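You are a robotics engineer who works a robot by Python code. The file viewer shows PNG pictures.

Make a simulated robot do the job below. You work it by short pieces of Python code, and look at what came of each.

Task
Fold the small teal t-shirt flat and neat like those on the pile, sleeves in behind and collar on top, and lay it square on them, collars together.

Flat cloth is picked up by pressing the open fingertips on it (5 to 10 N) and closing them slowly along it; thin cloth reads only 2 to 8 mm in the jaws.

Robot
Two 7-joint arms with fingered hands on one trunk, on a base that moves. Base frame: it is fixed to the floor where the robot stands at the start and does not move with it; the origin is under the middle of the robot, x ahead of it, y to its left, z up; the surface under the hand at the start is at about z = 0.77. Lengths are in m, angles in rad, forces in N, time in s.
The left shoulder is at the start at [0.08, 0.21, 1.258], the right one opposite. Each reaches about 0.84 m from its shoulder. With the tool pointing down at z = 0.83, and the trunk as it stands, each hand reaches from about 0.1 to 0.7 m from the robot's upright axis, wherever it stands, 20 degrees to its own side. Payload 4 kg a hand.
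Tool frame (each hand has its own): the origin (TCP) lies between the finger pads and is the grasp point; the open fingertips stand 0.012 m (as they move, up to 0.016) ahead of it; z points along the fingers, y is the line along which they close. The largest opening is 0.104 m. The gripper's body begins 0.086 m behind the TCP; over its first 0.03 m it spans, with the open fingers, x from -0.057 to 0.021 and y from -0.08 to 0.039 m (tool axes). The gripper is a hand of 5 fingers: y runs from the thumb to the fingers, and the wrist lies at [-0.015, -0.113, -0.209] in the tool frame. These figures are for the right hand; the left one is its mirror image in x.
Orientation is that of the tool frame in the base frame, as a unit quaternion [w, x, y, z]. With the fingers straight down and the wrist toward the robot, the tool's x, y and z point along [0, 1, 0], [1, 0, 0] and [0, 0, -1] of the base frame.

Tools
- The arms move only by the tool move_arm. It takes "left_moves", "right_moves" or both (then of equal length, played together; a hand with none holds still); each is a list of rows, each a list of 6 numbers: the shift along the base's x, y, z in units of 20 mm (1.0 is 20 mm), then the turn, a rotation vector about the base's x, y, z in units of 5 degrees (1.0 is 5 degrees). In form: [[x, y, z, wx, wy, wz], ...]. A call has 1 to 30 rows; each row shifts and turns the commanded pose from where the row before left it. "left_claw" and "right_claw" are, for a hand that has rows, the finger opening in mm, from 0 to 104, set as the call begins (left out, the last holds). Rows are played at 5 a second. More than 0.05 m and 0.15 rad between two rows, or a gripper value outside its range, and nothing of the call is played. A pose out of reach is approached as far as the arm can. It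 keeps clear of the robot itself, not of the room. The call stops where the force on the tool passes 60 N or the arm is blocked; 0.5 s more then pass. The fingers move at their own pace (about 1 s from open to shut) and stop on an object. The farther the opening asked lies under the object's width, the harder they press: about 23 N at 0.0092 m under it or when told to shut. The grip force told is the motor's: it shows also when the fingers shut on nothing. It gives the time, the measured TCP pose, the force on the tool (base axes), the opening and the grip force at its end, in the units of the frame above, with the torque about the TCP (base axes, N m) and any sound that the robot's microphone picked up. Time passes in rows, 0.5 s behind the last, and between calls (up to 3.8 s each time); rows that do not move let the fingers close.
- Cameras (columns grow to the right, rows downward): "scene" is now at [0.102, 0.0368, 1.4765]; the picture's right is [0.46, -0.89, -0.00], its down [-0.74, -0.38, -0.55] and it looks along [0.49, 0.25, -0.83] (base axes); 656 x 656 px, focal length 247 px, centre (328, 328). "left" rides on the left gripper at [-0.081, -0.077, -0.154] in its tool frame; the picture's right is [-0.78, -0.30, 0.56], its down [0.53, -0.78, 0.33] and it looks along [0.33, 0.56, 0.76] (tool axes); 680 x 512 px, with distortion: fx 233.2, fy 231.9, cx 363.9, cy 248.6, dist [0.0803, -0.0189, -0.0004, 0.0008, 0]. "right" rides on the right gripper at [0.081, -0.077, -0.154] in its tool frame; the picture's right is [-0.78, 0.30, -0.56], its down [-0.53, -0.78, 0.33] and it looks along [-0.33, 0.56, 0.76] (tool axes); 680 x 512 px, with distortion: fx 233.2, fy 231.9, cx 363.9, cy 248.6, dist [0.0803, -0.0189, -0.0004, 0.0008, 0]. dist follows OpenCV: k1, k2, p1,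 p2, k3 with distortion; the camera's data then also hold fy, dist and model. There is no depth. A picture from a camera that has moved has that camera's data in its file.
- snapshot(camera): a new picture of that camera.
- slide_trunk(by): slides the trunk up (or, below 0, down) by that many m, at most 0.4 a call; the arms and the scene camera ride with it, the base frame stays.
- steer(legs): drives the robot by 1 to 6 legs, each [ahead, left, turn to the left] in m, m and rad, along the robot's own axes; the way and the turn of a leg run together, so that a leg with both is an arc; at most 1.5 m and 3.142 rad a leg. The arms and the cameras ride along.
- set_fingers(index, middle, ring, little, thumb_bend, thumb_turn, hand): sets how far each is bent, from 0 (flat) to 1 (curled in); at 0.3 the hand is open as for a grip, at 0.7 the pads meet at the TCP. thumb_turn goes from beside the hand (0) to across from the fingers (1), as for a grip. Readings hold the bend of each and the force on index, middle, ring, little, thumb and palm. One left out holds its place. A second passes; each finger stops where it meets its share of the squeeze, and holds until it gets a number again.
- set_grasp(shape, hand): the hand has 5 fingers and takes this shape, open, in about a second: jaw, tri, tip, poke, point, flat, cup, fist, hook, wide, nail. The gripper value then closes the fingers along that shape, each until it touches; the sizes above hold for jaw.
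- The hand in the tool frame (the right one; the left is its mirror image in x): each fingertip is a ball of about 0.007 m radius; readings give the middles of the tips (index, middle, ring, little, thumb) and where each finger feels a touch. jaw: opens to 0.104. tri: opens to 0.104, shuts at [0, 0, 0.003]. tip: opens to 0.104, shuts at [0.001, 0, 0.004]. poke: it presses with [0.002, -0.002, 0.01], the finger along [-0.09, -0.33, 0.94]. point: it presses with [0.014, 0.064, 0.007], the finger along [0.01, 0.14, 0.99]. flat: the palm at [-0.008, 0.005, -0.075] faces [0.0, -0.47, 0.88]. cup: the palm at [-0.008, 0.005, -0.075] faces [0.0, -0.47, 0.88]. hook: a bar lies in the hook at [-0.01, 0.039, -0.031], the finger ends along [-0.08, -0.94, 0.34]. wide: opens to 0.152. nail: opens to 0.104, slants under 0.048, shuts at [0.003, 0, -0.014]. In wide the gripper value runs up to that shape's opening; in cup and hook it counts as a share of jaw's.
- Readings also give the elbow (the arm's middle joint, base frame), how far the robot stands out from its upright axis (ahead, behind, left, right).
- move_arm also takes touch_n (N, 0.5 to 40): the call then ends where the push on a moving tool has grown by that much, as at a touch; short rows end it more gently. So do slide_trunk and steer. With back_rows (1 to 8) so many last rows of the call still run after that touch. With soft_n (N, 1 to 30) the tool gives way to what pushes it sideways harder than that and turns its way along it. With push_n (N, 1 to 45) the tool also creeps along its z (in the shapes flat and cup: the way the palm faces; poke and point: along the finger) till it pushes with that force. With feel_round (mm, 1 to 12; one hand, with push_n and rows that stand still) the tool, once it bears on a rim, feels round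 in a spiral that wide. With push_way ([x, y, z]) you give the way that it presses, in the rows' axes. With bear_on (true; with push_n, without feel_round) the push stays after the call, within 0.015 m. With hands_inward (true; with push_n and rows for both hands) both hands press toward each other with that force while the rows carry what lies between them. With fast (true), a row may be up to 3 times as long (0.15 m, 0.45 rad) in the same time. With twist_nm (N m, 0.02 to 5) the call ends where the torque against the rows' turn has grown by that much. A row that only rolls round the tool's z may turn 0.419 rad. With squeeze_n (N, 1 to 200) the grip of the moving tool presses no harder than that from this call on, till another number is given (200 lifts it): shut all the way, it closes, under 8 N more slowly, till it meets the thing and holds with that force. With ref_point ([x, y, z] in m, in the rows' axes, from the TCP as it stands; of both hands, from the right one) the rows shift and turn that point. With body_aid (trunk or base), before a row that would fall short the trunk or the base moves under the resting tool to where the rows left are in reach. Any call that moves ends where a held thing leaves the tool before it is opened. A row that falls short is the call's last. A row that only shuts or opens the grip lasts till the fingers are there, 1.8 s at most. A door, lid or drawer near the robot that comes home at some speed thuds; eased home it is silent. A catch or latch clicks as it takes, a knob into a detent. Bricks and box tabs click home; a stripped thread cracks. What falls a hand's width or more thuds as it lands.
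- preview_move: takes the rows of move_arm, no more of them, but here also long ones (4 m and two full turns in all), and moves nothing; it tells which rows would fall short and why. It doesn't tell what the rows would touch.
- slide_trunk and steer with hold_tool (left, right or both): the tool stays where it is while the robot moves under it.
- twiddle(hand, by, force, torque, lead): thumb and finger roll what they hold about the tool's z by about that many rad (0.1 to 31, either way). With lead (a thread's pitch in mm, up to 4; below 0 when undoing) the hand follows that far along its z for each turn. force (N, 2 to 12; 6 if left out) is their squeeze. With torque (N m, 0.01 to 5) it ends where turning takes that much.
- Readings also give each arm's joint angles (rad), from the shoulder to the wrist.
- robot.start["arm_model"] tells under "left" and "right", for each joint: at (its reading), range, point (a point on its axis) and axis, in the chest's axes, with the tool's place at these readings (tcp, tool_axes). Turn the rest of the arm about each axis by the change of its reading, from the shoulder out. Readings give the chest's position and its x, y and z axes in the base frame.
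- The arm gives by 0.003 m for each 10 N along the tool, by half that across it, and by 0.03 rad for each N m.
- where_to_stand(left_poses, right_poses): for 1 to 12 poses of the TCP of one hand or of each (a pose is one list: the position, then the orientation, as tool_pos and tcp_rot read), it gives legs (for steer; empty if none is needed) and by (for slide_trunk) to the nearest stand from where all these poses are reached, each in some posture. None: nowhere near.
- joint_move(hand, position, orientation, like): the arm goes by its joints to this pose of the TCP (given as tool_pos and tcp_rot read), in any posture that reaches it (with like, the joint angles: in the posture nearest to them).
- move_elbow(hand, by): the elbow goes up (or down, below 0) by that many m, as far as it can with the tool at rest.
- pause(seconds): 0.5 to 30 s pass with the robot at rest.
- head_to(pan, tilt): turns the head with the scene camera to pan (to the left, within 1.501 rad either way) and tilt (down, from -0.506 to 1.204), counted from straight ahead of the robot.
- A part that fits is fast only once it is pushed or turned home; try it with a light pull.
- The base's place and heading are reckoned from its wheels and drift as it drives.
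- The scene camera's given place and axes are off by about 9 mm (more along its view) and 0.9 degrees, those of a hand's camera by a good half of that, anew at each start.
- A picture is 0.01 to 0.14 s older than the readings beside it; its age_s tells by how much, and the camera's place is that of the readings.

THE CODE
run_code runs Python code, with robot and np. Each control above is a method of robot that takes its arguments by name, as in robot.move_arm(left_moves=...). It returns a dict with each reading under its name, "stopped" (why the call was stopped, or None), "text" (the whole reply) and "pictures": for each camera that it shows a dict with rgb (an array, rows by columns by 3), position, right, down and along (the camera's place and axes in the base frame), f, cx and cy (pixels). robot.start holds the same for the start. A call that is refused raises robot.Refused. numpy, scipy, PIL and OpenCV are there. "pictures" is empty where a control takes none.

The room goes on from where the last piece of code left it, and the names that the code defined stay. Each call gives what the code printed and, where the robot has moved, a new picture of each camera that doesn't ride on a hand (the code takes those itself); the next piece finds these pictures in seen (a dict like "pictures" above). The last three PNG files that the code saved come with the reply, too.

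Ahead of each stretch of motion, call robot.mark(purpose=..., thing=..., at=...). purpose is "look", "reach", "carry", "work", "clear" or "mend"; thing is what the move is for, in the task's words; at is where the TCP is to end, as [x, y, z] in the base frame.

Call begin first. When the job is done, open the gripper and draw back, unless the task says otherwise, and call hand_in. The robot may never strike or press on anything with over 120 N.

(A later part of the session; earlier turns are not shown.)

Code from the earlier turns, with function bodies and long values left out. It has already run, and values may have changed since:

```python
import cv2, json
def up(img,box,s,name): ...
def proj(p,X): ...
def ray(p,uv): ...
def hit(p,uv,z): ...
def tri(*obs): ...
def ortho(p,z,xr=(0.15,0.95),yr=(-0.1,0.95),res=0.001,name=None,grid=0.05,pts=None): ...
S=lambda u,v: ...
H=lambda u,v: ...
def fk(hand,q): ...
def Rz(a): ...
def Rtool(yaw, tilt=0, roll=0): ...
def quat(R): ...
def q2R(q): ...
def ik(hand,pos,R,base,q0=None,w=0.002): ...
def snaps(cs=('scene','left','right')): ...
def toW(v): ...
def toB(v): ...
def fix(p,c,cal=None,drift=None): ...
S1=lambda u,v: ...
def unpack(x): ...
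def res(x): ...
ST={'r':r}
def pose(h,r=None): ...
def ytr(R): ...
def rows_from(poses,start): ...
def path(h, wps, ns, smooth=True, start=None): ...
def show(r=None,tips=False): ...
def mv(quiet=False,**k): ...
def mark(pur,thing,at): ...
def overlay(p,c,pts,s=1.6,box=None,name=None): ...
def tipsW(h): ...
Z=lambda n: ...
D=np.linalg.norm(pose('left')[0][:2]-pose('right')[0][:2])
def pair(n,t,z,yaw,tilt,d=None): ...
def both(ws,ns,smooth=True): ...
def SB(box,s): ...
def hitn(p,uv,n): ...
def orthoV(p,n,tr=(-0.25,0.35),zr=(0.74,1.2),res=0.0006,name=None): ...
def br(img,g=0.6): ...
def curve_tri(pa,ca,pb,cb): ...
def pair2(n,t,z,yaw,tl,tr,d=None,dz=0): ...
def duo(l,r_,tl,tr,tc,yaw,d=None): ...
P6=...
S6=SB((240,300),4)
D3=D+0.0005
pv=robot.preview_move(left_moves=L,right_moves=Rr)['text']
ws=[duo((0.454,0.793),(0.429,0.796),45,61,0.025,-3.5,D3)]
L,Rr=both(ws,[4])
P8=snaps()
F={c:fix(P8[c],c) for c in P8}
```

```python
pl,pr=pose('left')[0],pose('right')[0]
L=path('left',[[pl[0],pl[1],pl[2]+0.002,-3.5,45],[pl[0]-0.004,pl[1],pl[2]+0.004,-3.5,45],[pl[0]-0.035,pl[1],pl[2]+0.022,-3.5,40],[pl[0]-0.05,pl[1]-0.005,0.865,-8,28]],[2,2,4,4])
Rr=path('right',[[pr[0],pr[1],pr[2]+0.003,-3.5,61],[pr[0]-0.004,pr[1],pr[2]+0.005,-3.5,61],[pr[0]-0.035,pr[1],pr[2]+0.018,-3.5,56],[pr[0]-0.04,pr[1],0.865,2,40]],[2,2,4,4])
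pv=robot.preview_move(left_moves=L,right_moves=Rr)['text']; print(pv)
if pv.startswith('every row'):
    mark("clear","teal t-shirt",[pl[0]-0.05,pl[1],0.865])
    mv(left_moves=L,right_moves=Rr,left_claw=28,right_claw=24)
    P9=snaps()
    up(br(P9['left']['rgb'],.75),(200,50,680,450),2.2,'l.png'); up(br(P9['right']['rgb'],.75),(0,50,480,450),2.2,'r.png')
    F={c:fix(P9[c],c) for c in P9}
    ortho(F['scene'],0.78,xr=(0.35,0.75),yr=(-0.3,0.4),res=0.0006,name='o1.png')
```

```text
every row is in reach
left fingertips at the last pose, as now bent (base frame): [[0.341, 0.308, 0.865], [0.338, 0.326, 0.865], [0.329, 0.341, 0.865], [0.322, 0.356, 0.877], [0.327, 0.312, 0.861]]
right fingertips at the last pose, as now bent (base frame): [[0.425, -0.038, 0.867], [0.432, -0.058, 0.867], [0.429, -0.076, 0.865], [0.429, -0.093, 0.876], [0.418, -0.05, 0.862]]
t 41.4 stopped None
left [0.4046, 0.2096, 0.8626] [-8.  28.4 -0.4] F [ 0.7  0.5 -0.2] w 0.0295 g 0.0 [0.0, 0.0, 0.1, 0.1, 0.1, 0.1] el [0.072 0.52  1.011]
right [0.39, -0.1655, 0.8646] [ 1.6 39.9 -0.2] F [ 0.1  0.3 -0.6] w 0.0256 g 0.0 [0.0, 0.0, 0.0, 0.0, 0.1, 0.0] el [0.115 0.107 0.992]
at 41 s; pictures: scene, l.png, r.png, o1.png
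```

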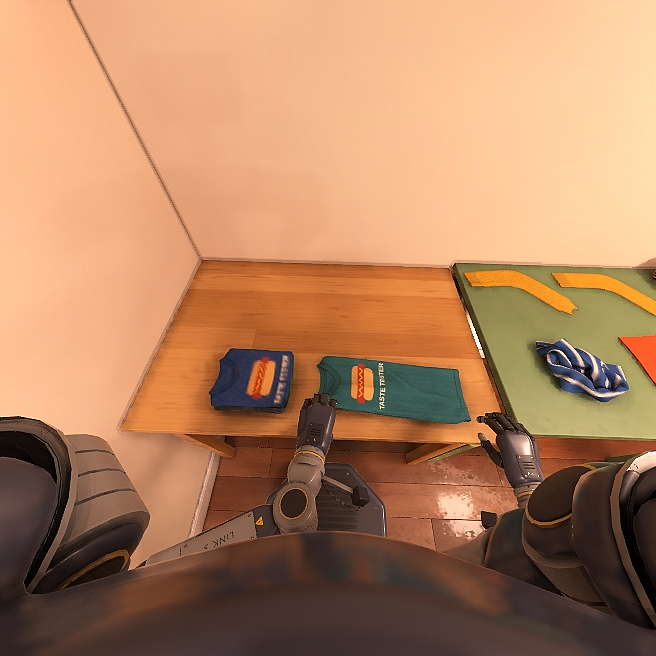

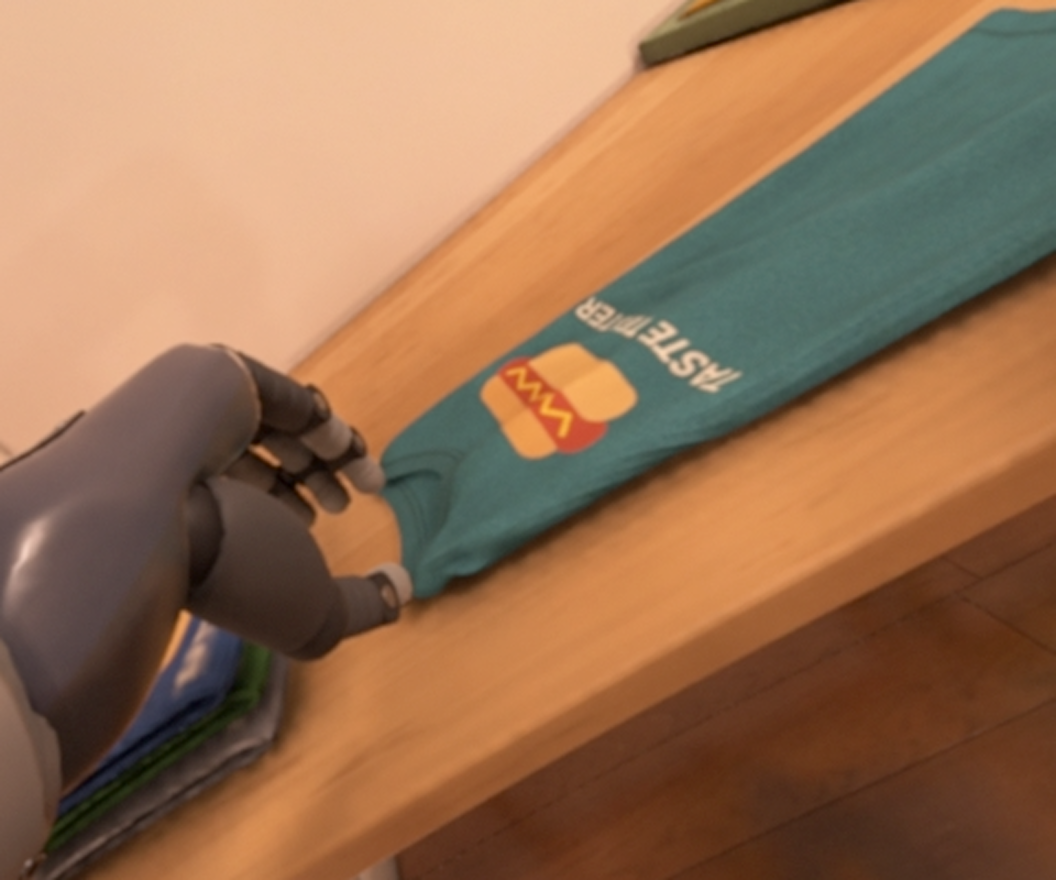

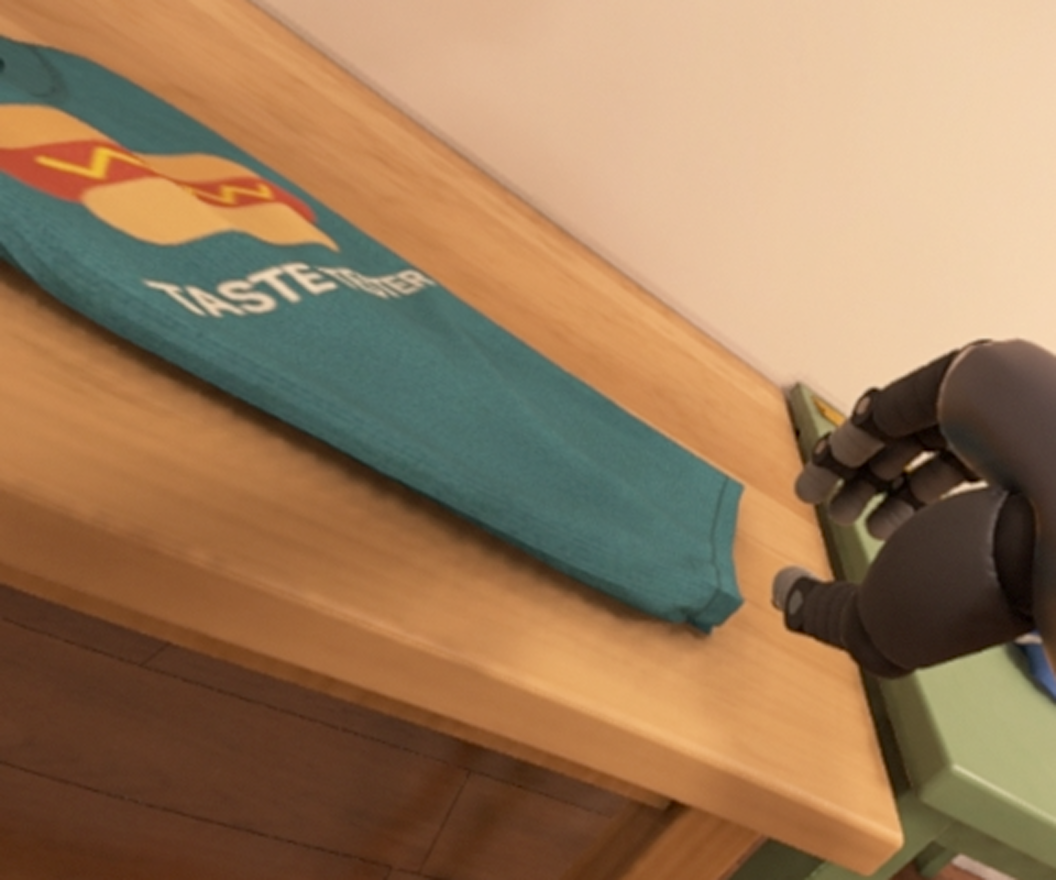

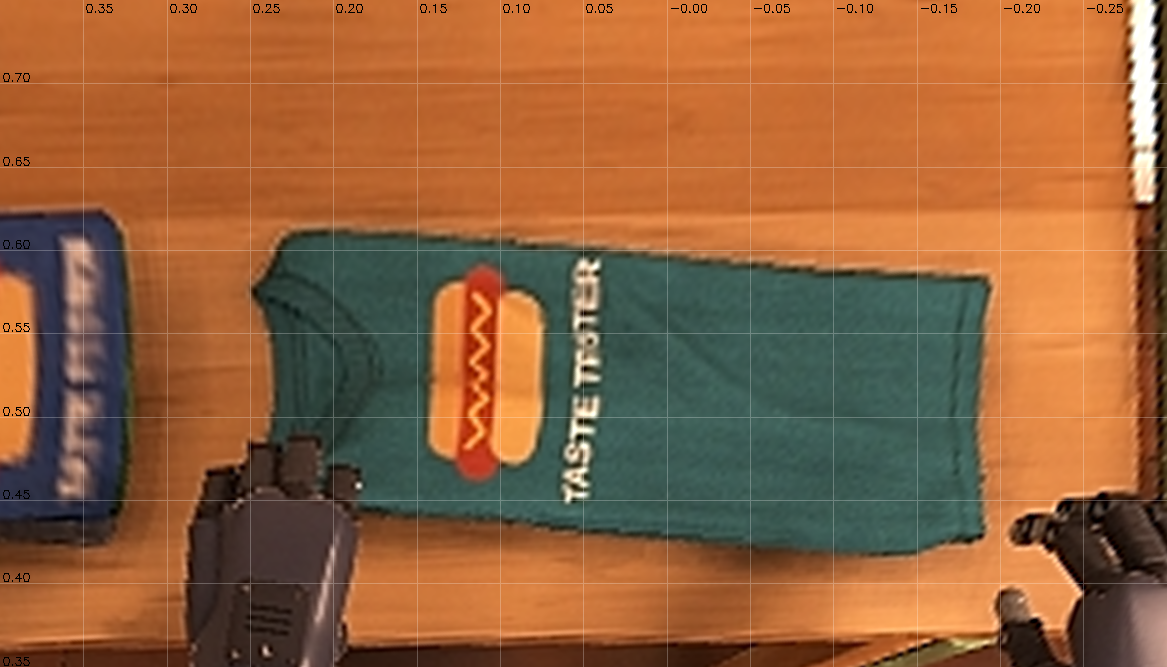

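```python
B9=SB((200,50),2.2); C9=SB((0,50),2.2)
def O9(u,v): return proj(F['scene'],np.array([0.75-v*0.0006,0.4-u*0.0006,0.78]))
print('T bottom',tri((F['scene'],O9(587,499)),(F['left'],B9(738,376)),(F['right'],C9(190,316))))
print('T top',tri((F['scene'],O9(565,503)),(F['left'],B9(718,392)),(F['right'],C9(145,281))))
print('R bottom',tri((F['scene'],O9(600,260)),(F['right'],C9(440,287))))
print('E bottom',tri((F['scene'],O9(593,406)),(F['left'],B9(664,317)),(F['right'],C9(335,292))))
print('hem far',tri((F['scene'],O9(990,278)),(F['right'],C9(742,484))))
print('hem near',tri((F['scene'],O9(984,537)),(F['right'],C9(745,602))))
def sweep(pa,pb,xr,yr,zs,res=0.001,win=21):
    out=[]
    for z in zs:
        a=ortho(pa,z,xr,yr,res,grid=0).astype(np.float32); b=ortho(pb,z,xr,yr,res,grid=0).astype(np.float32)
        fa=cv2.GaussianBlur(a[...,0],(0,0),1.8); fb=cv2.GaussianBlur(b[...,0],(0,0),1.8)
        bl=lambda m:cv2.GaussianBlur(m,(0,0),win/3)
        ma,mb=bl(fa),bl(fb); out.append((bl(fa*fb)-ma*mb)/np.sqrt((bl(fa*fa)-ma*ma+30)*(bl(fb*fb)-mb*mb+30)))
    out=np.array(out); return np.array(zs)[out.argmax(0)],out.max(0)
zs=np.arange(0.768,0.82,0.001)
zz,sc=sweep(F['scene'],F['left'],(0.44,0.60),(0.03,0.16),zs)
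print(np.where(sc>0.8,(zz-0.768)*1000,-1)[5::12,5::12].round().astype(int))
base=(0.126,0.2,0,1.259)
for hand,yaw,n_,tl in (('left',-93,0.46,-1),('right',87,0.575,1)):
    q=np.array(ST['r'][hand+'_joint angles'])
    for t_,z_,ti in [(0.03,0.79,0),(0.1,1.0,0),(0.3,1.05,10),(0.53,1.05,10),(0.45,0.98,20),(0.33,0.845,30)]:
        q,e,pts=ik(hand,(n_,t_,z_),Rtool(yaw,tl*ti),base,q)
        print(hand,t_,z_,'%.4f'%e,q,'el',pts[3],'wr',pts[5])
```

```text
T bottom (array([0.452, 0.049, 0.782]), [0.002320644518642503, 0.002303362707123983, 0.0016398780254017573])
T top (array([0.448, 0.061, 0.786]), [0.0022850574437393947, 0.0011884387137112463, 0.0031182036761837973])
R bottom (array([0.593, 0.039, 0.785]), [0.002543994932230612, 0.0025439949322305275])
E bottom (array([0.505, 0.043, 0.792]), [0.005006117441886171, 0.003311375797839198, 0.003905369682700463])
hem far (array([ 0.579, -0.189,  0.788]), [0.00013375310931493814, 0.0001337531093148526])
hem near (array([ 0.42 , -0.177,  0.806]), [0.0007080170502164467, 0.0007080170502163692])
[[-1 -1 -1 19 18 -1 -1 -1  4 -1 -1]
 [-1 21 22 21 19 16 16 15 17 17 16]
 [22 23 23 23 19 16 16 15 14 15 15]
 [23 23 23 22 -1 16 16 15 14 14 15]
 [25 23 19 19 19 17 17 16 14 15 15]
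 [27 24 21 -1 19 19 19 18 17 17 17]
 [27 27 28 -1 -1 -1 22 21 23 -1 -1]
 [28 28 29 -1 -1 27 23 22 25 25 25]
 [30 30 29 -1 29 28 25 11 25 25 24]
 [30 25 24 25 25 20 20 19 21 21  0]
 [25 23 23 23 21 20 20 17 16 17 15]
 [-1 23 23 23 22 20 20 17 16 16 14]
 [-1 -1 25 24 24 22 -1 19 18 18 -1]]
left 0.03 0.79 0.0001 [-0.527  0.368 -0.345  1.245  0.602 -1.144 -0.87 ] el [0.286 0.37  0.973] wr [0.481 0.143 0.999]
left 0.1 1.0 0.0000 [-0.396  0.543 -0.28   1.792  0.683 -1.818 -0.611] el [0.334 0.361 0.993] wr [0.481 0.213 1.209]
left 0.3 1.05 0.0000 [ 0.61   0.852 -0.9    2.047  1.332 -1.977 -0.501] el [0.373 0.547 1.053] wr [0.479 0.375 1.276]
left 0.53 1.05 0.0000 [ 1.395  1.106 -1.095  1.814  1.683 -1.977 -1.191] el [0.233 0.672 1.117] wr [0.479 0.605 1.276]
left 0.45 0.98 0.0000 [ 1.259  0.967 -1.356  2.014  1.338 -1.823 -0.954] el [0.26  0.648 1.086] wr [0.477 0.484 1.216]
left 0.33 0.845 0.0000 [ 0.872  0.717 -1.702  1.828  0.791 -1.583 -0.652] el [0.317 0.574 1.035] wr [0.475 0.323 1.083]
right 0.03 0.79 0.0000 [ 0.305  0.365 -0.164  1.232  0.702 -1.649 -1.635] el [ 0.288 -0.04   0.972] wr [ 0.584 -0.084  0.999]
right 0.1 1.0 0.0000 [ 0.227  0.646 -0.3    1.624  0.923 -1.977 -0.991] el [ 0.364 -0.054  1.008] wr [ 0.584 -0.014  1.209]
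right 0.3 1.05 0.0000 [-0.185  0.791 -0.326  1.496  0.915 -1.644 -0.672] el [0.402 0.02  1.035] wr [0.582 0.151 1.236]
right 0.53 1.05 0.0000 [-0.669  1.184 -0.382  0.734  0.822 -1.182 -0.606] el [0.421 0.151 1.129] wr [0.582 0.381 1.236]
right 0.45 0.98 0.0000 [-0.471  0.774 -0.316  1.124  0.915 -1.129 -0.806] el [0.382 0.073 1.032] wr [0.581 0.271 1.138]
right 0.33 0.845 0.0000 [-0.26   0.405 -0.143  1.08   1.224 -1.133 -1.477] el [0.301 0.012 0.976] wr [0.579 0.127 0.969]
at 41 s; pictures: none, as the robot has not moved
```

```python
G2L=np.array([0.457,0.032]); G2R=np.array([0.569,0.024])
L=path('left',[[0.44,0.13,0.885,-50,12],[G2L[0],G2L[1]+0.006,0.855,-90,1],[*G2L,0.822,-94,0]],[8,8,4])
Rr=path('right',[[0.50,-0.085,0.89,42,18],[G2R[0]-0.002,G2R[1]-0.006,0.855,82,1],[*G2R,0.822,86,0]],[8,8,4])
print(np.linalg.norm(np.array(L)[:,3:],axis=1).max()*5,np.linalg.norm(np.array(Rr)[:,3:],axis=1).max()*5)
print(robot.preview_move(left_moves=L,right_moves=Rr)['text'])
# whole rest of the job in long rows
def long(h,wps):
    st=pose(h); return rows_from([(np.array(w[:3]),Rtool(*w[3:])) for w in wps],st)
seq=[(0.028,0.785,0,0),(0.04,0.92,0,0),(0.10,1.05,-10,15),(0.3,1.06,-15,25),(0.52,1.055,-20,30),(0.50,1.02,-25,35),(0.42,0.96,-35,45),(0.335,0.85,-45,52)]
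wl=[[0.44,0.13,0.885,-50,12],[*G2L,0.822,-94,0]]+[[0.457,t,z,-90,a] for t,z,a,b in seq]
wr=[[0.50,-0.085,0.89,42,18],[*G2R,0.822,86,0]]+[[0.569,t,z,90,b] for t,z,a,b in seq]
print(robot.preview_move(left_moves=long('left',wl),right_moves=long('right',wr))['text'])
```

```text
6.370667910583969 6.700148885134776
every row is in reach
left fingertips at the last pose, as now bent (base frame): [[0.429, 0.135, 0.819], [0.445, 0.139, 0.82], [0.461, 0.143, 0.823], [0.477, 0.144, 0.835], [0.425, 0.18, 0.821]]
right fingertips at the last pose, as now bent (base frame): [[0.529, 0.199, 0.819], [0.546, 0.203, 0.819], [0.562, 0.208, 0.823], [0.577, 0.212, 0.835], [0.544, 0.162, 0.82]]
every row is in reach
left fingertips at the last pose, as now bent (base frame): [[0.343, 0.435, 0.833], [0.359, 0.439, 0.834], [0.375, 0.442, 0.837], [0.393, 0.437, 0.844], [0.34, 0.466, 0.866]]
right fingertips at the last pose, as now bent (base frame): [[0.442, 0.493, 0.863], [0.459, 0.498, 0.863], [0.476, 0.5, 0.866], [0.493, 0.496, 0.875], [0.455, 0.471, 0.833]]
at 41 s; pictures: scene
```

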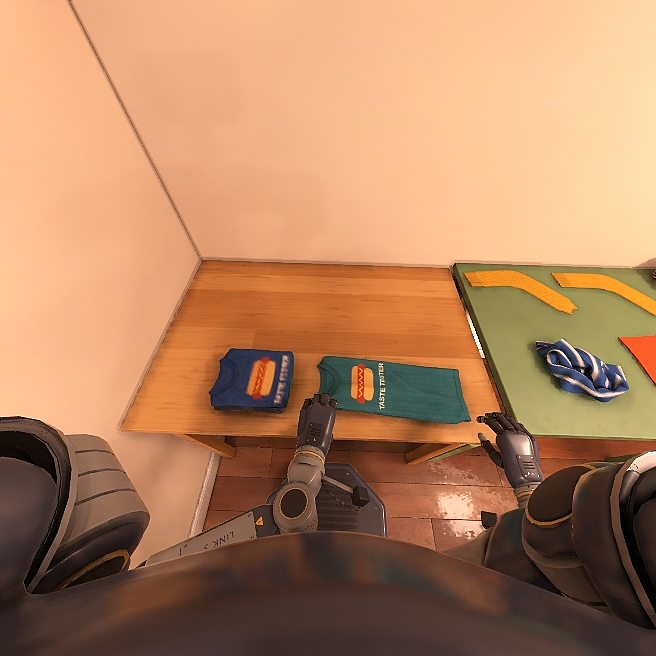

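```python
mark("reach","teal t-shirt, at its half line",[*G2L,0.785])
mv(left_moves=L,right_moves=Rr,left_claw=44,right_claw=44)
P10=snaps()
tp=tipsW('left')+tipsW('right'); gp=[np.r_[t[:2],0.783] for t in tp]
overlay(P10['left'],'left',tp+gp,name='l.png'); overlay(P10['right'],'right',tp+gp,name='r.png')
overlay(P10['scene'],'scene',[],s=3,box=(180,250,580,510),name='s.png');
```

```text
t 46.5 stopped None
left [0.4559, 0.0306, 0.8225] [-94.   -0.1   0.1] F [-0.6 -1.   0.1] w 0.0437 g 0.1 [0.0, 0.1, 0.0, 0.0, 0.1, 0.0] el [0.261 0.344 0.971]
right [0.5671, 0.0224, 0.8225] [86.   0.   0.1] F [-0.2  1.3 -0.4] w 0.0433 g 0.0 [0.1, 0.0, 0.0, 0.0, 0.0, 0.1] el [ 0.287 -0.026  0.971]
at 46 s; pictures: scene, l.png, r.png, s.png
```

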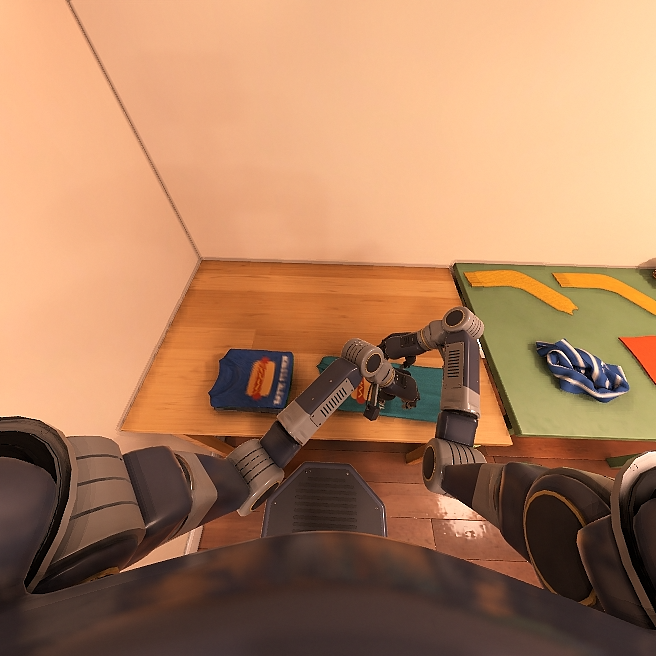

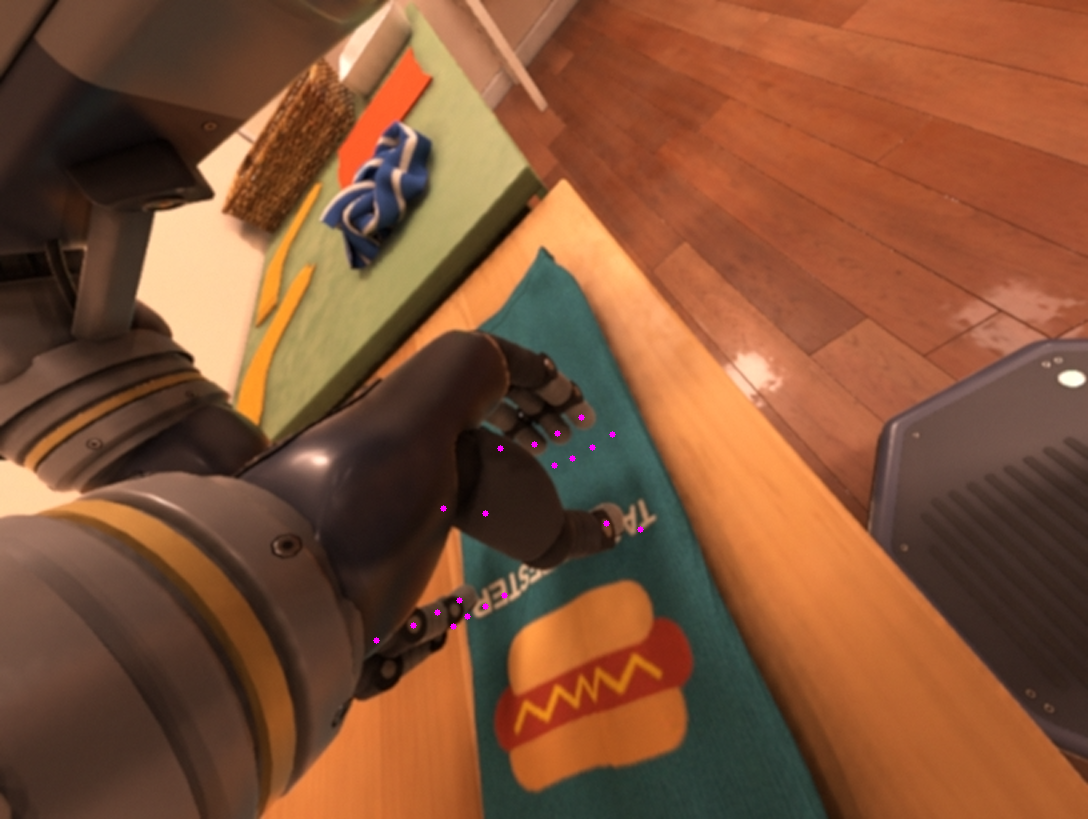

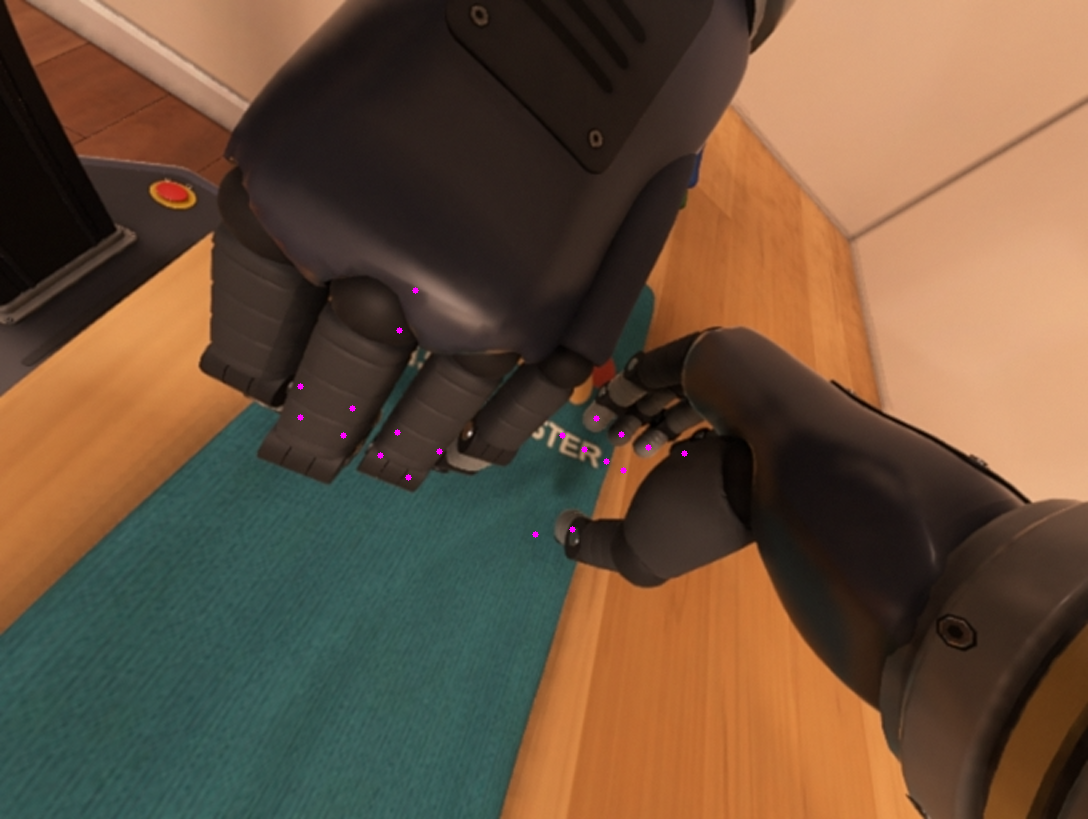

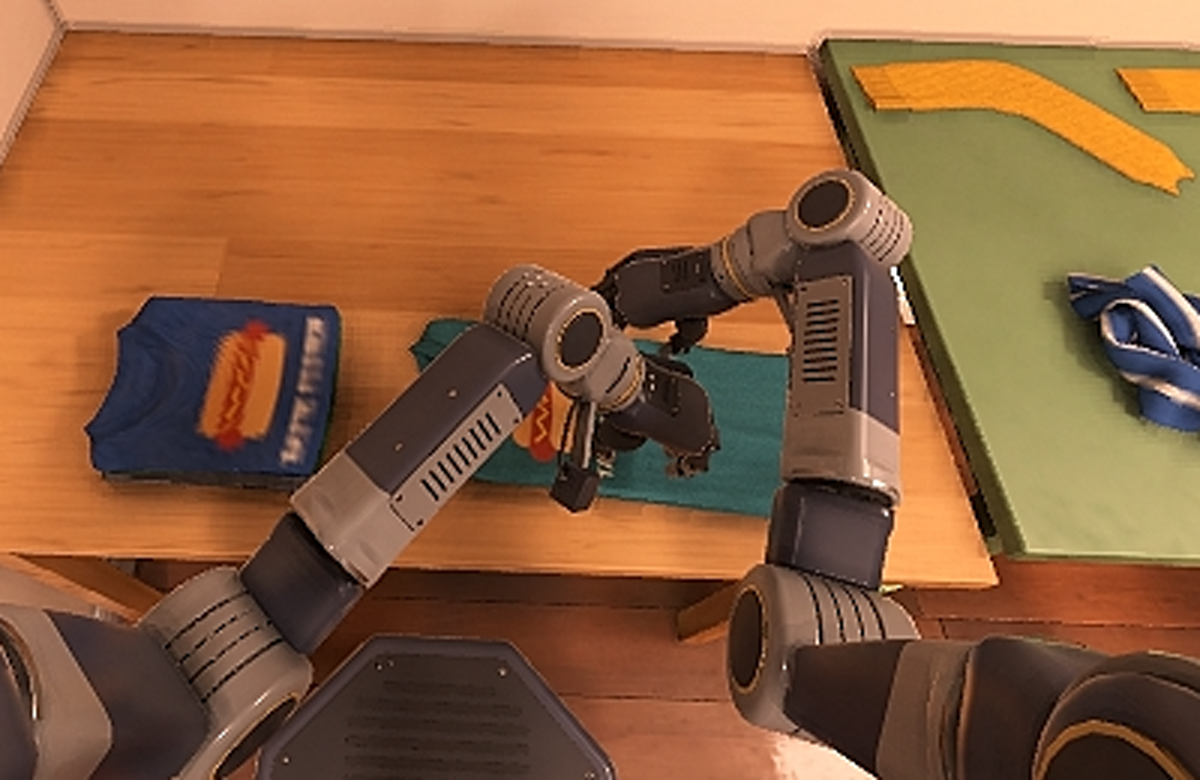

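```python
L=path('left',[[*G2L,0.776,-94,0]],[7]); Rr=path('right',[[*G2R,0.776,86,0]],[7])
mv(left_moves=L,right_moves=Rr,touch_n=3)
mv(left_moves=Z(4),right_moves=Z(4),push_n=8)
ok=all(pose(h)[0][2]<0.792 for h in ('left','right'))
if ok:
    for w in (32,20,9):
        mv(left_moves=Z(2),right_moves=Z(2),push_n=8,left_claw=w,right_claw=w)
    mv(left_moves=Z(3),right_moves=Z(3),push_n=5,left_claw=0,right_claw=0)
    show(tips=True)
P11=snaps()
up(br(P11['left']['rgb'],.75),(200,130,560,500),2.6,'l.png'); up(br(P11['right']['rgb'],.75),(140,170,500,450),3,'r.png')
up(P11['scene']['rgb'],(180,250,580,510),3,'s.png')
```

```text
t 48.9 stopped stopped in row 7 (right hand): the force on the tool changed by as much as was asked; the commanded pose now lies on the row's line, as far along as the tool got
left [0.4574, 0.0317, 0.7869] [-94.   -0.2   0. ] F [0.1 0.2 1. ] w 0.0437 g 0.0 [0.1, 0.0, 0.0, 0.0, 0.1, 0.0] el [0.256 0.345 0.968]
right [0.5701, 0.0257, 0.786] [86.1  0.1  0.1] F [-0.4 -0.2  1.7] w 0.0442 g 0.0 [0.1, 0.1, 0.0, 0.1, 0.0, 0.1] el [ 0.282 -0.027  0.97 ]
t 50.2 stopped None
left [0.458, 0.0317, 0.7854] [-94.    0.3   0.2] F [-0.4  0.5  8.1] w 0.0443 g 0.2 [0.1, 0.0, 0.1, 0.1, 0.0, 0.0] el [0.261 0.347 0.971]
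right [0.5699, 0.0257, 0.7855] [86.  -0.  -0.1] F [ 0.7 -2.   8.4] w 0.0431 g 0.0 [0.0, 0.1, 0.0, 0.0, 0.0, 0.0] el [ 0.283 -0.023  0.97 ]
t 51.1 stopped None
left [0.4569, 0.032, 0.7828] [-94.    0.1   0.1] F [ 0.6 -1.4  4.8] w 0.0288 g 10.6 [0.0, 0.0, 0.1, 0.0, 0.0, 0.0] el [0.255 0.346 0.97 ]
right [0.5703, 0.0273, 0.7832] [86.1 -0.   0. ] F [0.3 0.3 4.2] w 0.0272 g 9.3 [0.0, 0.0, 0.1, 0.1, 0.0, 0.0] el [ 0.282 -0.022  0.97 ]
t 52.5 stopped None
left [0.4578, 0.0305, 0.7853] [-94.    0.3   0.3] F [-1.1 -1.2  9.2] w 0.0152 g 1.3 [0.0, 0.1, 0.0, 0.1, 0.0, 0.0] el [0.26  0.343 0.969]
right [0.5691, 0.027, 0.7846] [86.1  0.1  0.1] F [-1.3  2.2 10.8] w 0.0133 g 1.2 [0.0, 0.1, 0.1, 0.1, 0.0, 0.0] el [ 0.286 -0.022  0.97 ]
t 53.6 stopped None
left [0.4581, 0.0305, 0.7847] [-93.9   0.3   0.4] F [ 0.8 -2.1  8.3] w 0.0108 g 8.0 [0.0, 0.0, 0.0, 0.0, 0.0, 0.1] el [0.26  0.343 0.969]
right [0.5694, 0.0264, 0.7847] [86.1 -0.   0. ] F [0.8 1.7 6.8] w 0.01 g 2.9 [0.1, 0.1, 0.1, 0.0, 0.0, 0.0] el [ 0.282 -0.023  0.968]
t 55.0 stopped None
left [0.4591, 0.03, 0.7853] [-94.    0.    0.2] F [ 0.3 -2.6  4.6] w 0.0044 g 23.0 [0.0, 0.1, 0.0, 0.0, 0.1, 0.0] el [0.26  0.343 0.969]
right [0.5715, 0.026, 0.7855] [86.1 -0.   0. ] F [0.4 0.1 5.4] w 0.0021 g 23.3 [0.0, 0.0, 0.0, 0.0, 0.0, 0.1] el [ 0.282 -0.023  0.968]
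t 55.0 stopped None
left [0.4591, 0.03, 0.7853] [-94.    0.    0.2] F [ 0.3 -2.6  4.6] w 0.0044 g 23.0 [0.0, 0.1, 0.0, 0.0, 0.1, 0.0] el [0.26  0.343 0.969]
    [[-0.008, 0.0097, 0.0039], [0.0108, 0.0094, 0.0036], [0.0287, 0.005, -0.0001], [0.043, 0.0057, -0.0119], [-0.0016, -0.0071, 0.0023]]
right [0.5715, 0.026, 0.7855] [86.1 -0.   0. ] F [0.4 0.1 5.4] w 0.0021 g 23.3 [0.0, 0.0, 0.0, 0.0, 0.0, 0.1] el [ 0.282 -0.023  0.968]
    [[0.0119, 0.0056, 0.0036], [-0.0109, 0.0081, 0.0043], [-0.0284, 0.0042, 0.0007], [-0.0418, 0.005, -0.0128], [0.0016, -0.0083, 0.0016]]
at 55 s; pictures: scene, l.png, r.png, s.png
```

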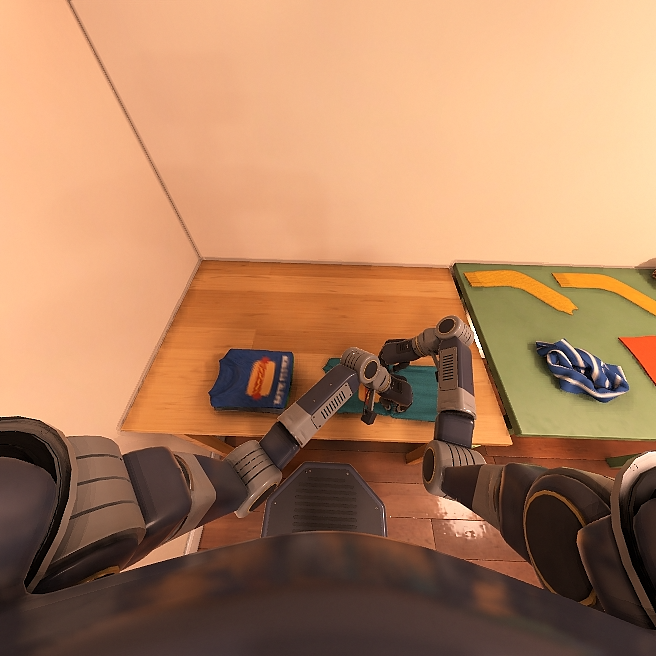

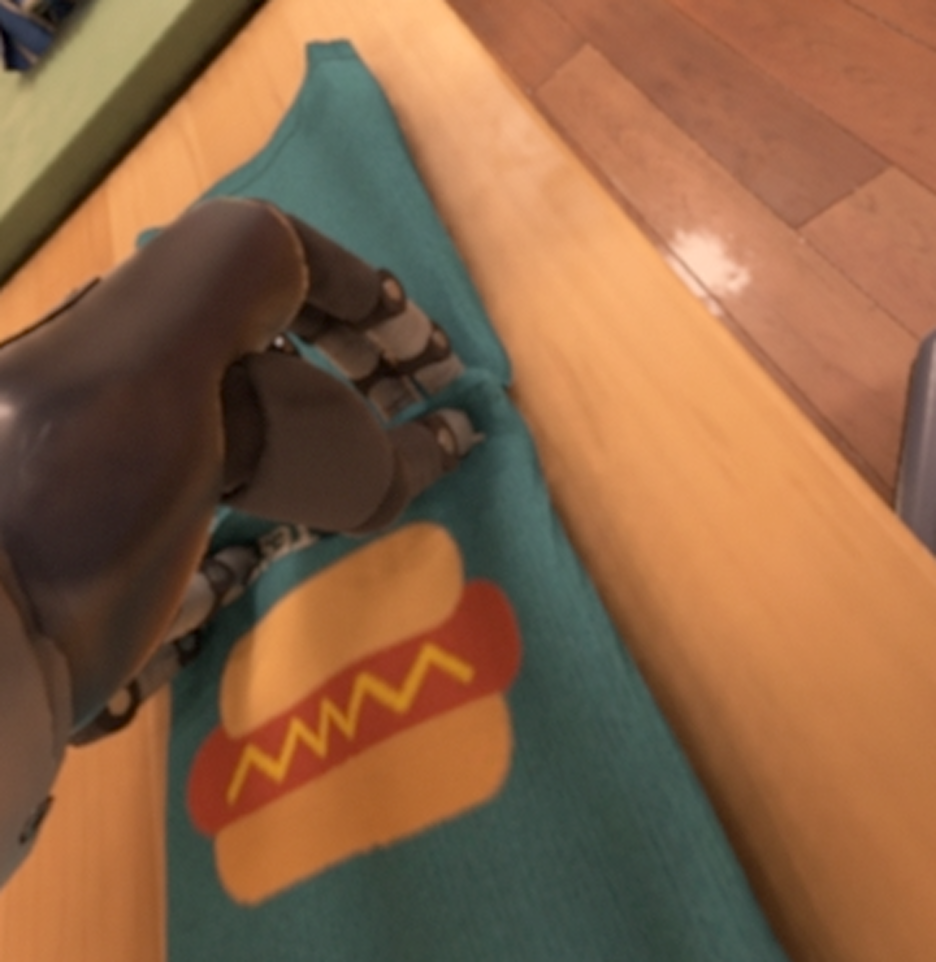

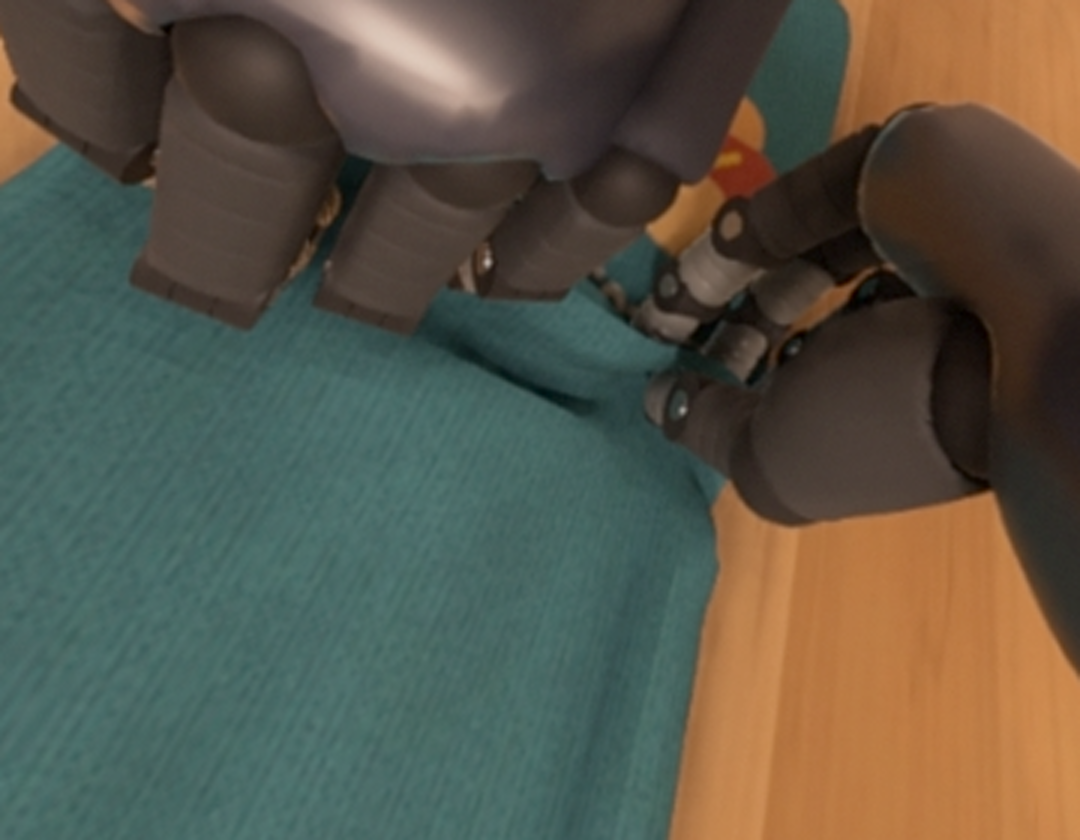

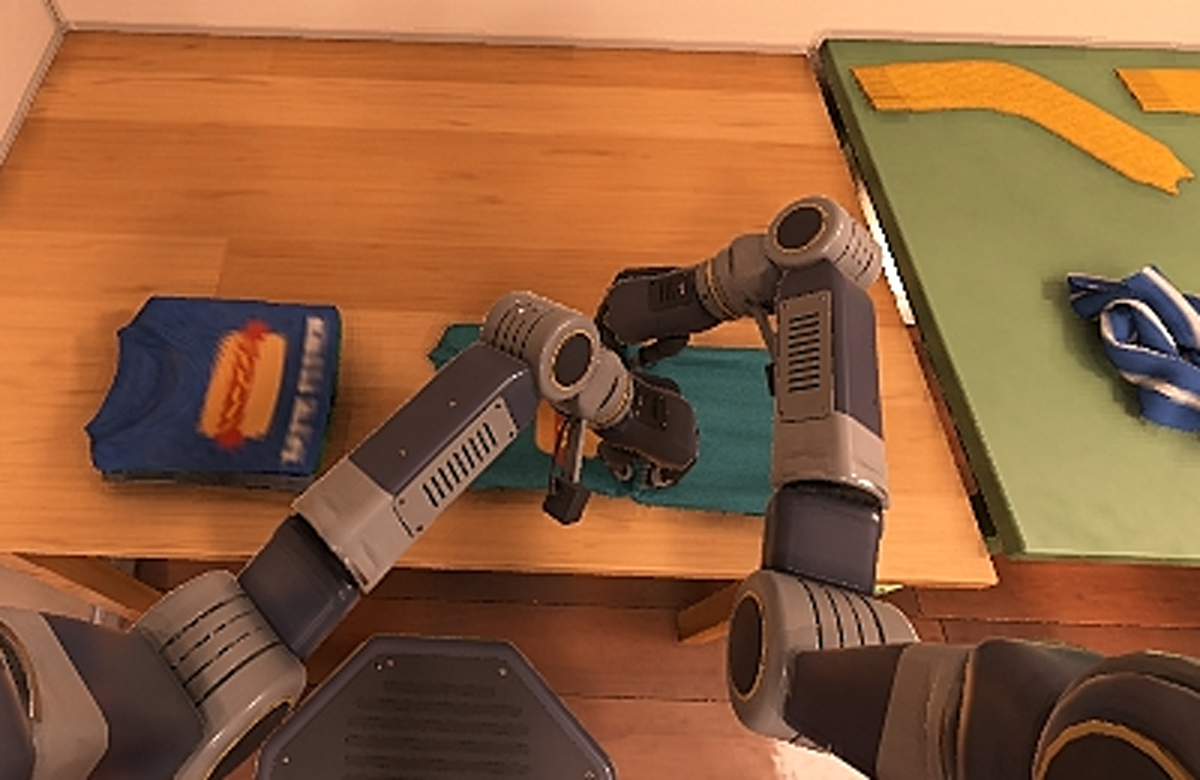

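```python
pl,pr=pose('left')[0],pose('right')[0]
DD=np.linalg.norm((pr-pl)[:2]); print(DD)
def fp(n,t,z,yaw,tl,tr,d=None):
    d=d or DD; v=np.array([np.cos(np.radians(yaw)),np.sin(np.radians(yaw))])*d/2
    return [n-v[0],t-v[1],z,-90+yaw,tl],[n+v[0],t+v[1],z,90+yaw,tr]
ws=[fp(0.515,0.028,0.82,-3,0,0),fp(0.515,0.032,0.93,-2,-2,4),fp(0.514,0.06,1.02,-0.5,-6,11),fp(0.514,0.12,1.055,0,-10,16)]
L,Rr=both(ws,[4,7,7,6])
pv=robot.preview_move(left_moves=L,right_moves=Rr)['text']; print(pv)
if pv.startswith('every row'):
    mark("carry","teal t-shirt: lift by the half line",ws[-1][0])
    mv(left_moves=L,right_moves=Rr)
    P12=snaps()
    up(br(P12['left']['rgb'],.7),(250,130,610,450),3,'l.png'); up(br(P12['right']['rgb'],.7),(100,170,500,490),2.8,'r.png')
    up(br(P12['scene']['rgb'],.75),(180,250,580,510),3,'s.png')
```

```text
0.11246461665786256
every row is in reach
left fingertips at the last pose, as now bent (base frame): [[0.399, 0.234, 1.045], [0.417, 0.24, 1.045], [0.432, 0.248, 1.05], [0.448, 0.249, 1.062], [0.4, 0.251, 1.05]]
right fingertips at the last pose, as now bent (base frame): [[0.499, 0.276, 1.049], [0.521, 0.285, 1.05], [0.539, 0.284, 1.053], [0.554, 0.286, 1.064], [0.514, 0.266, 1.048]]
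t 60.4 stopped None
left [0.4576, 0.1222, 1.0504] [-90.2 -10.   -0.2] F [ 1.5 -0.3 -1.3] w 0.0 g 23.1 [0.0, 0.1, 0.0, 0.1, 0.0, 0.0] el [0.396 0.361 1.038]
right [0.5698, 0.1204, 1.0515] [90.1 16.   0.3] F [-1.4  0.1 -0.2] w 0.0 g 23.0 [0.1, 0.1, 0.1, 0.0, 0.0, 0.1] el [ 0.363 -0.11   1.025]
at 61 s; pictures: scene, l.png, r.png, s.png
```

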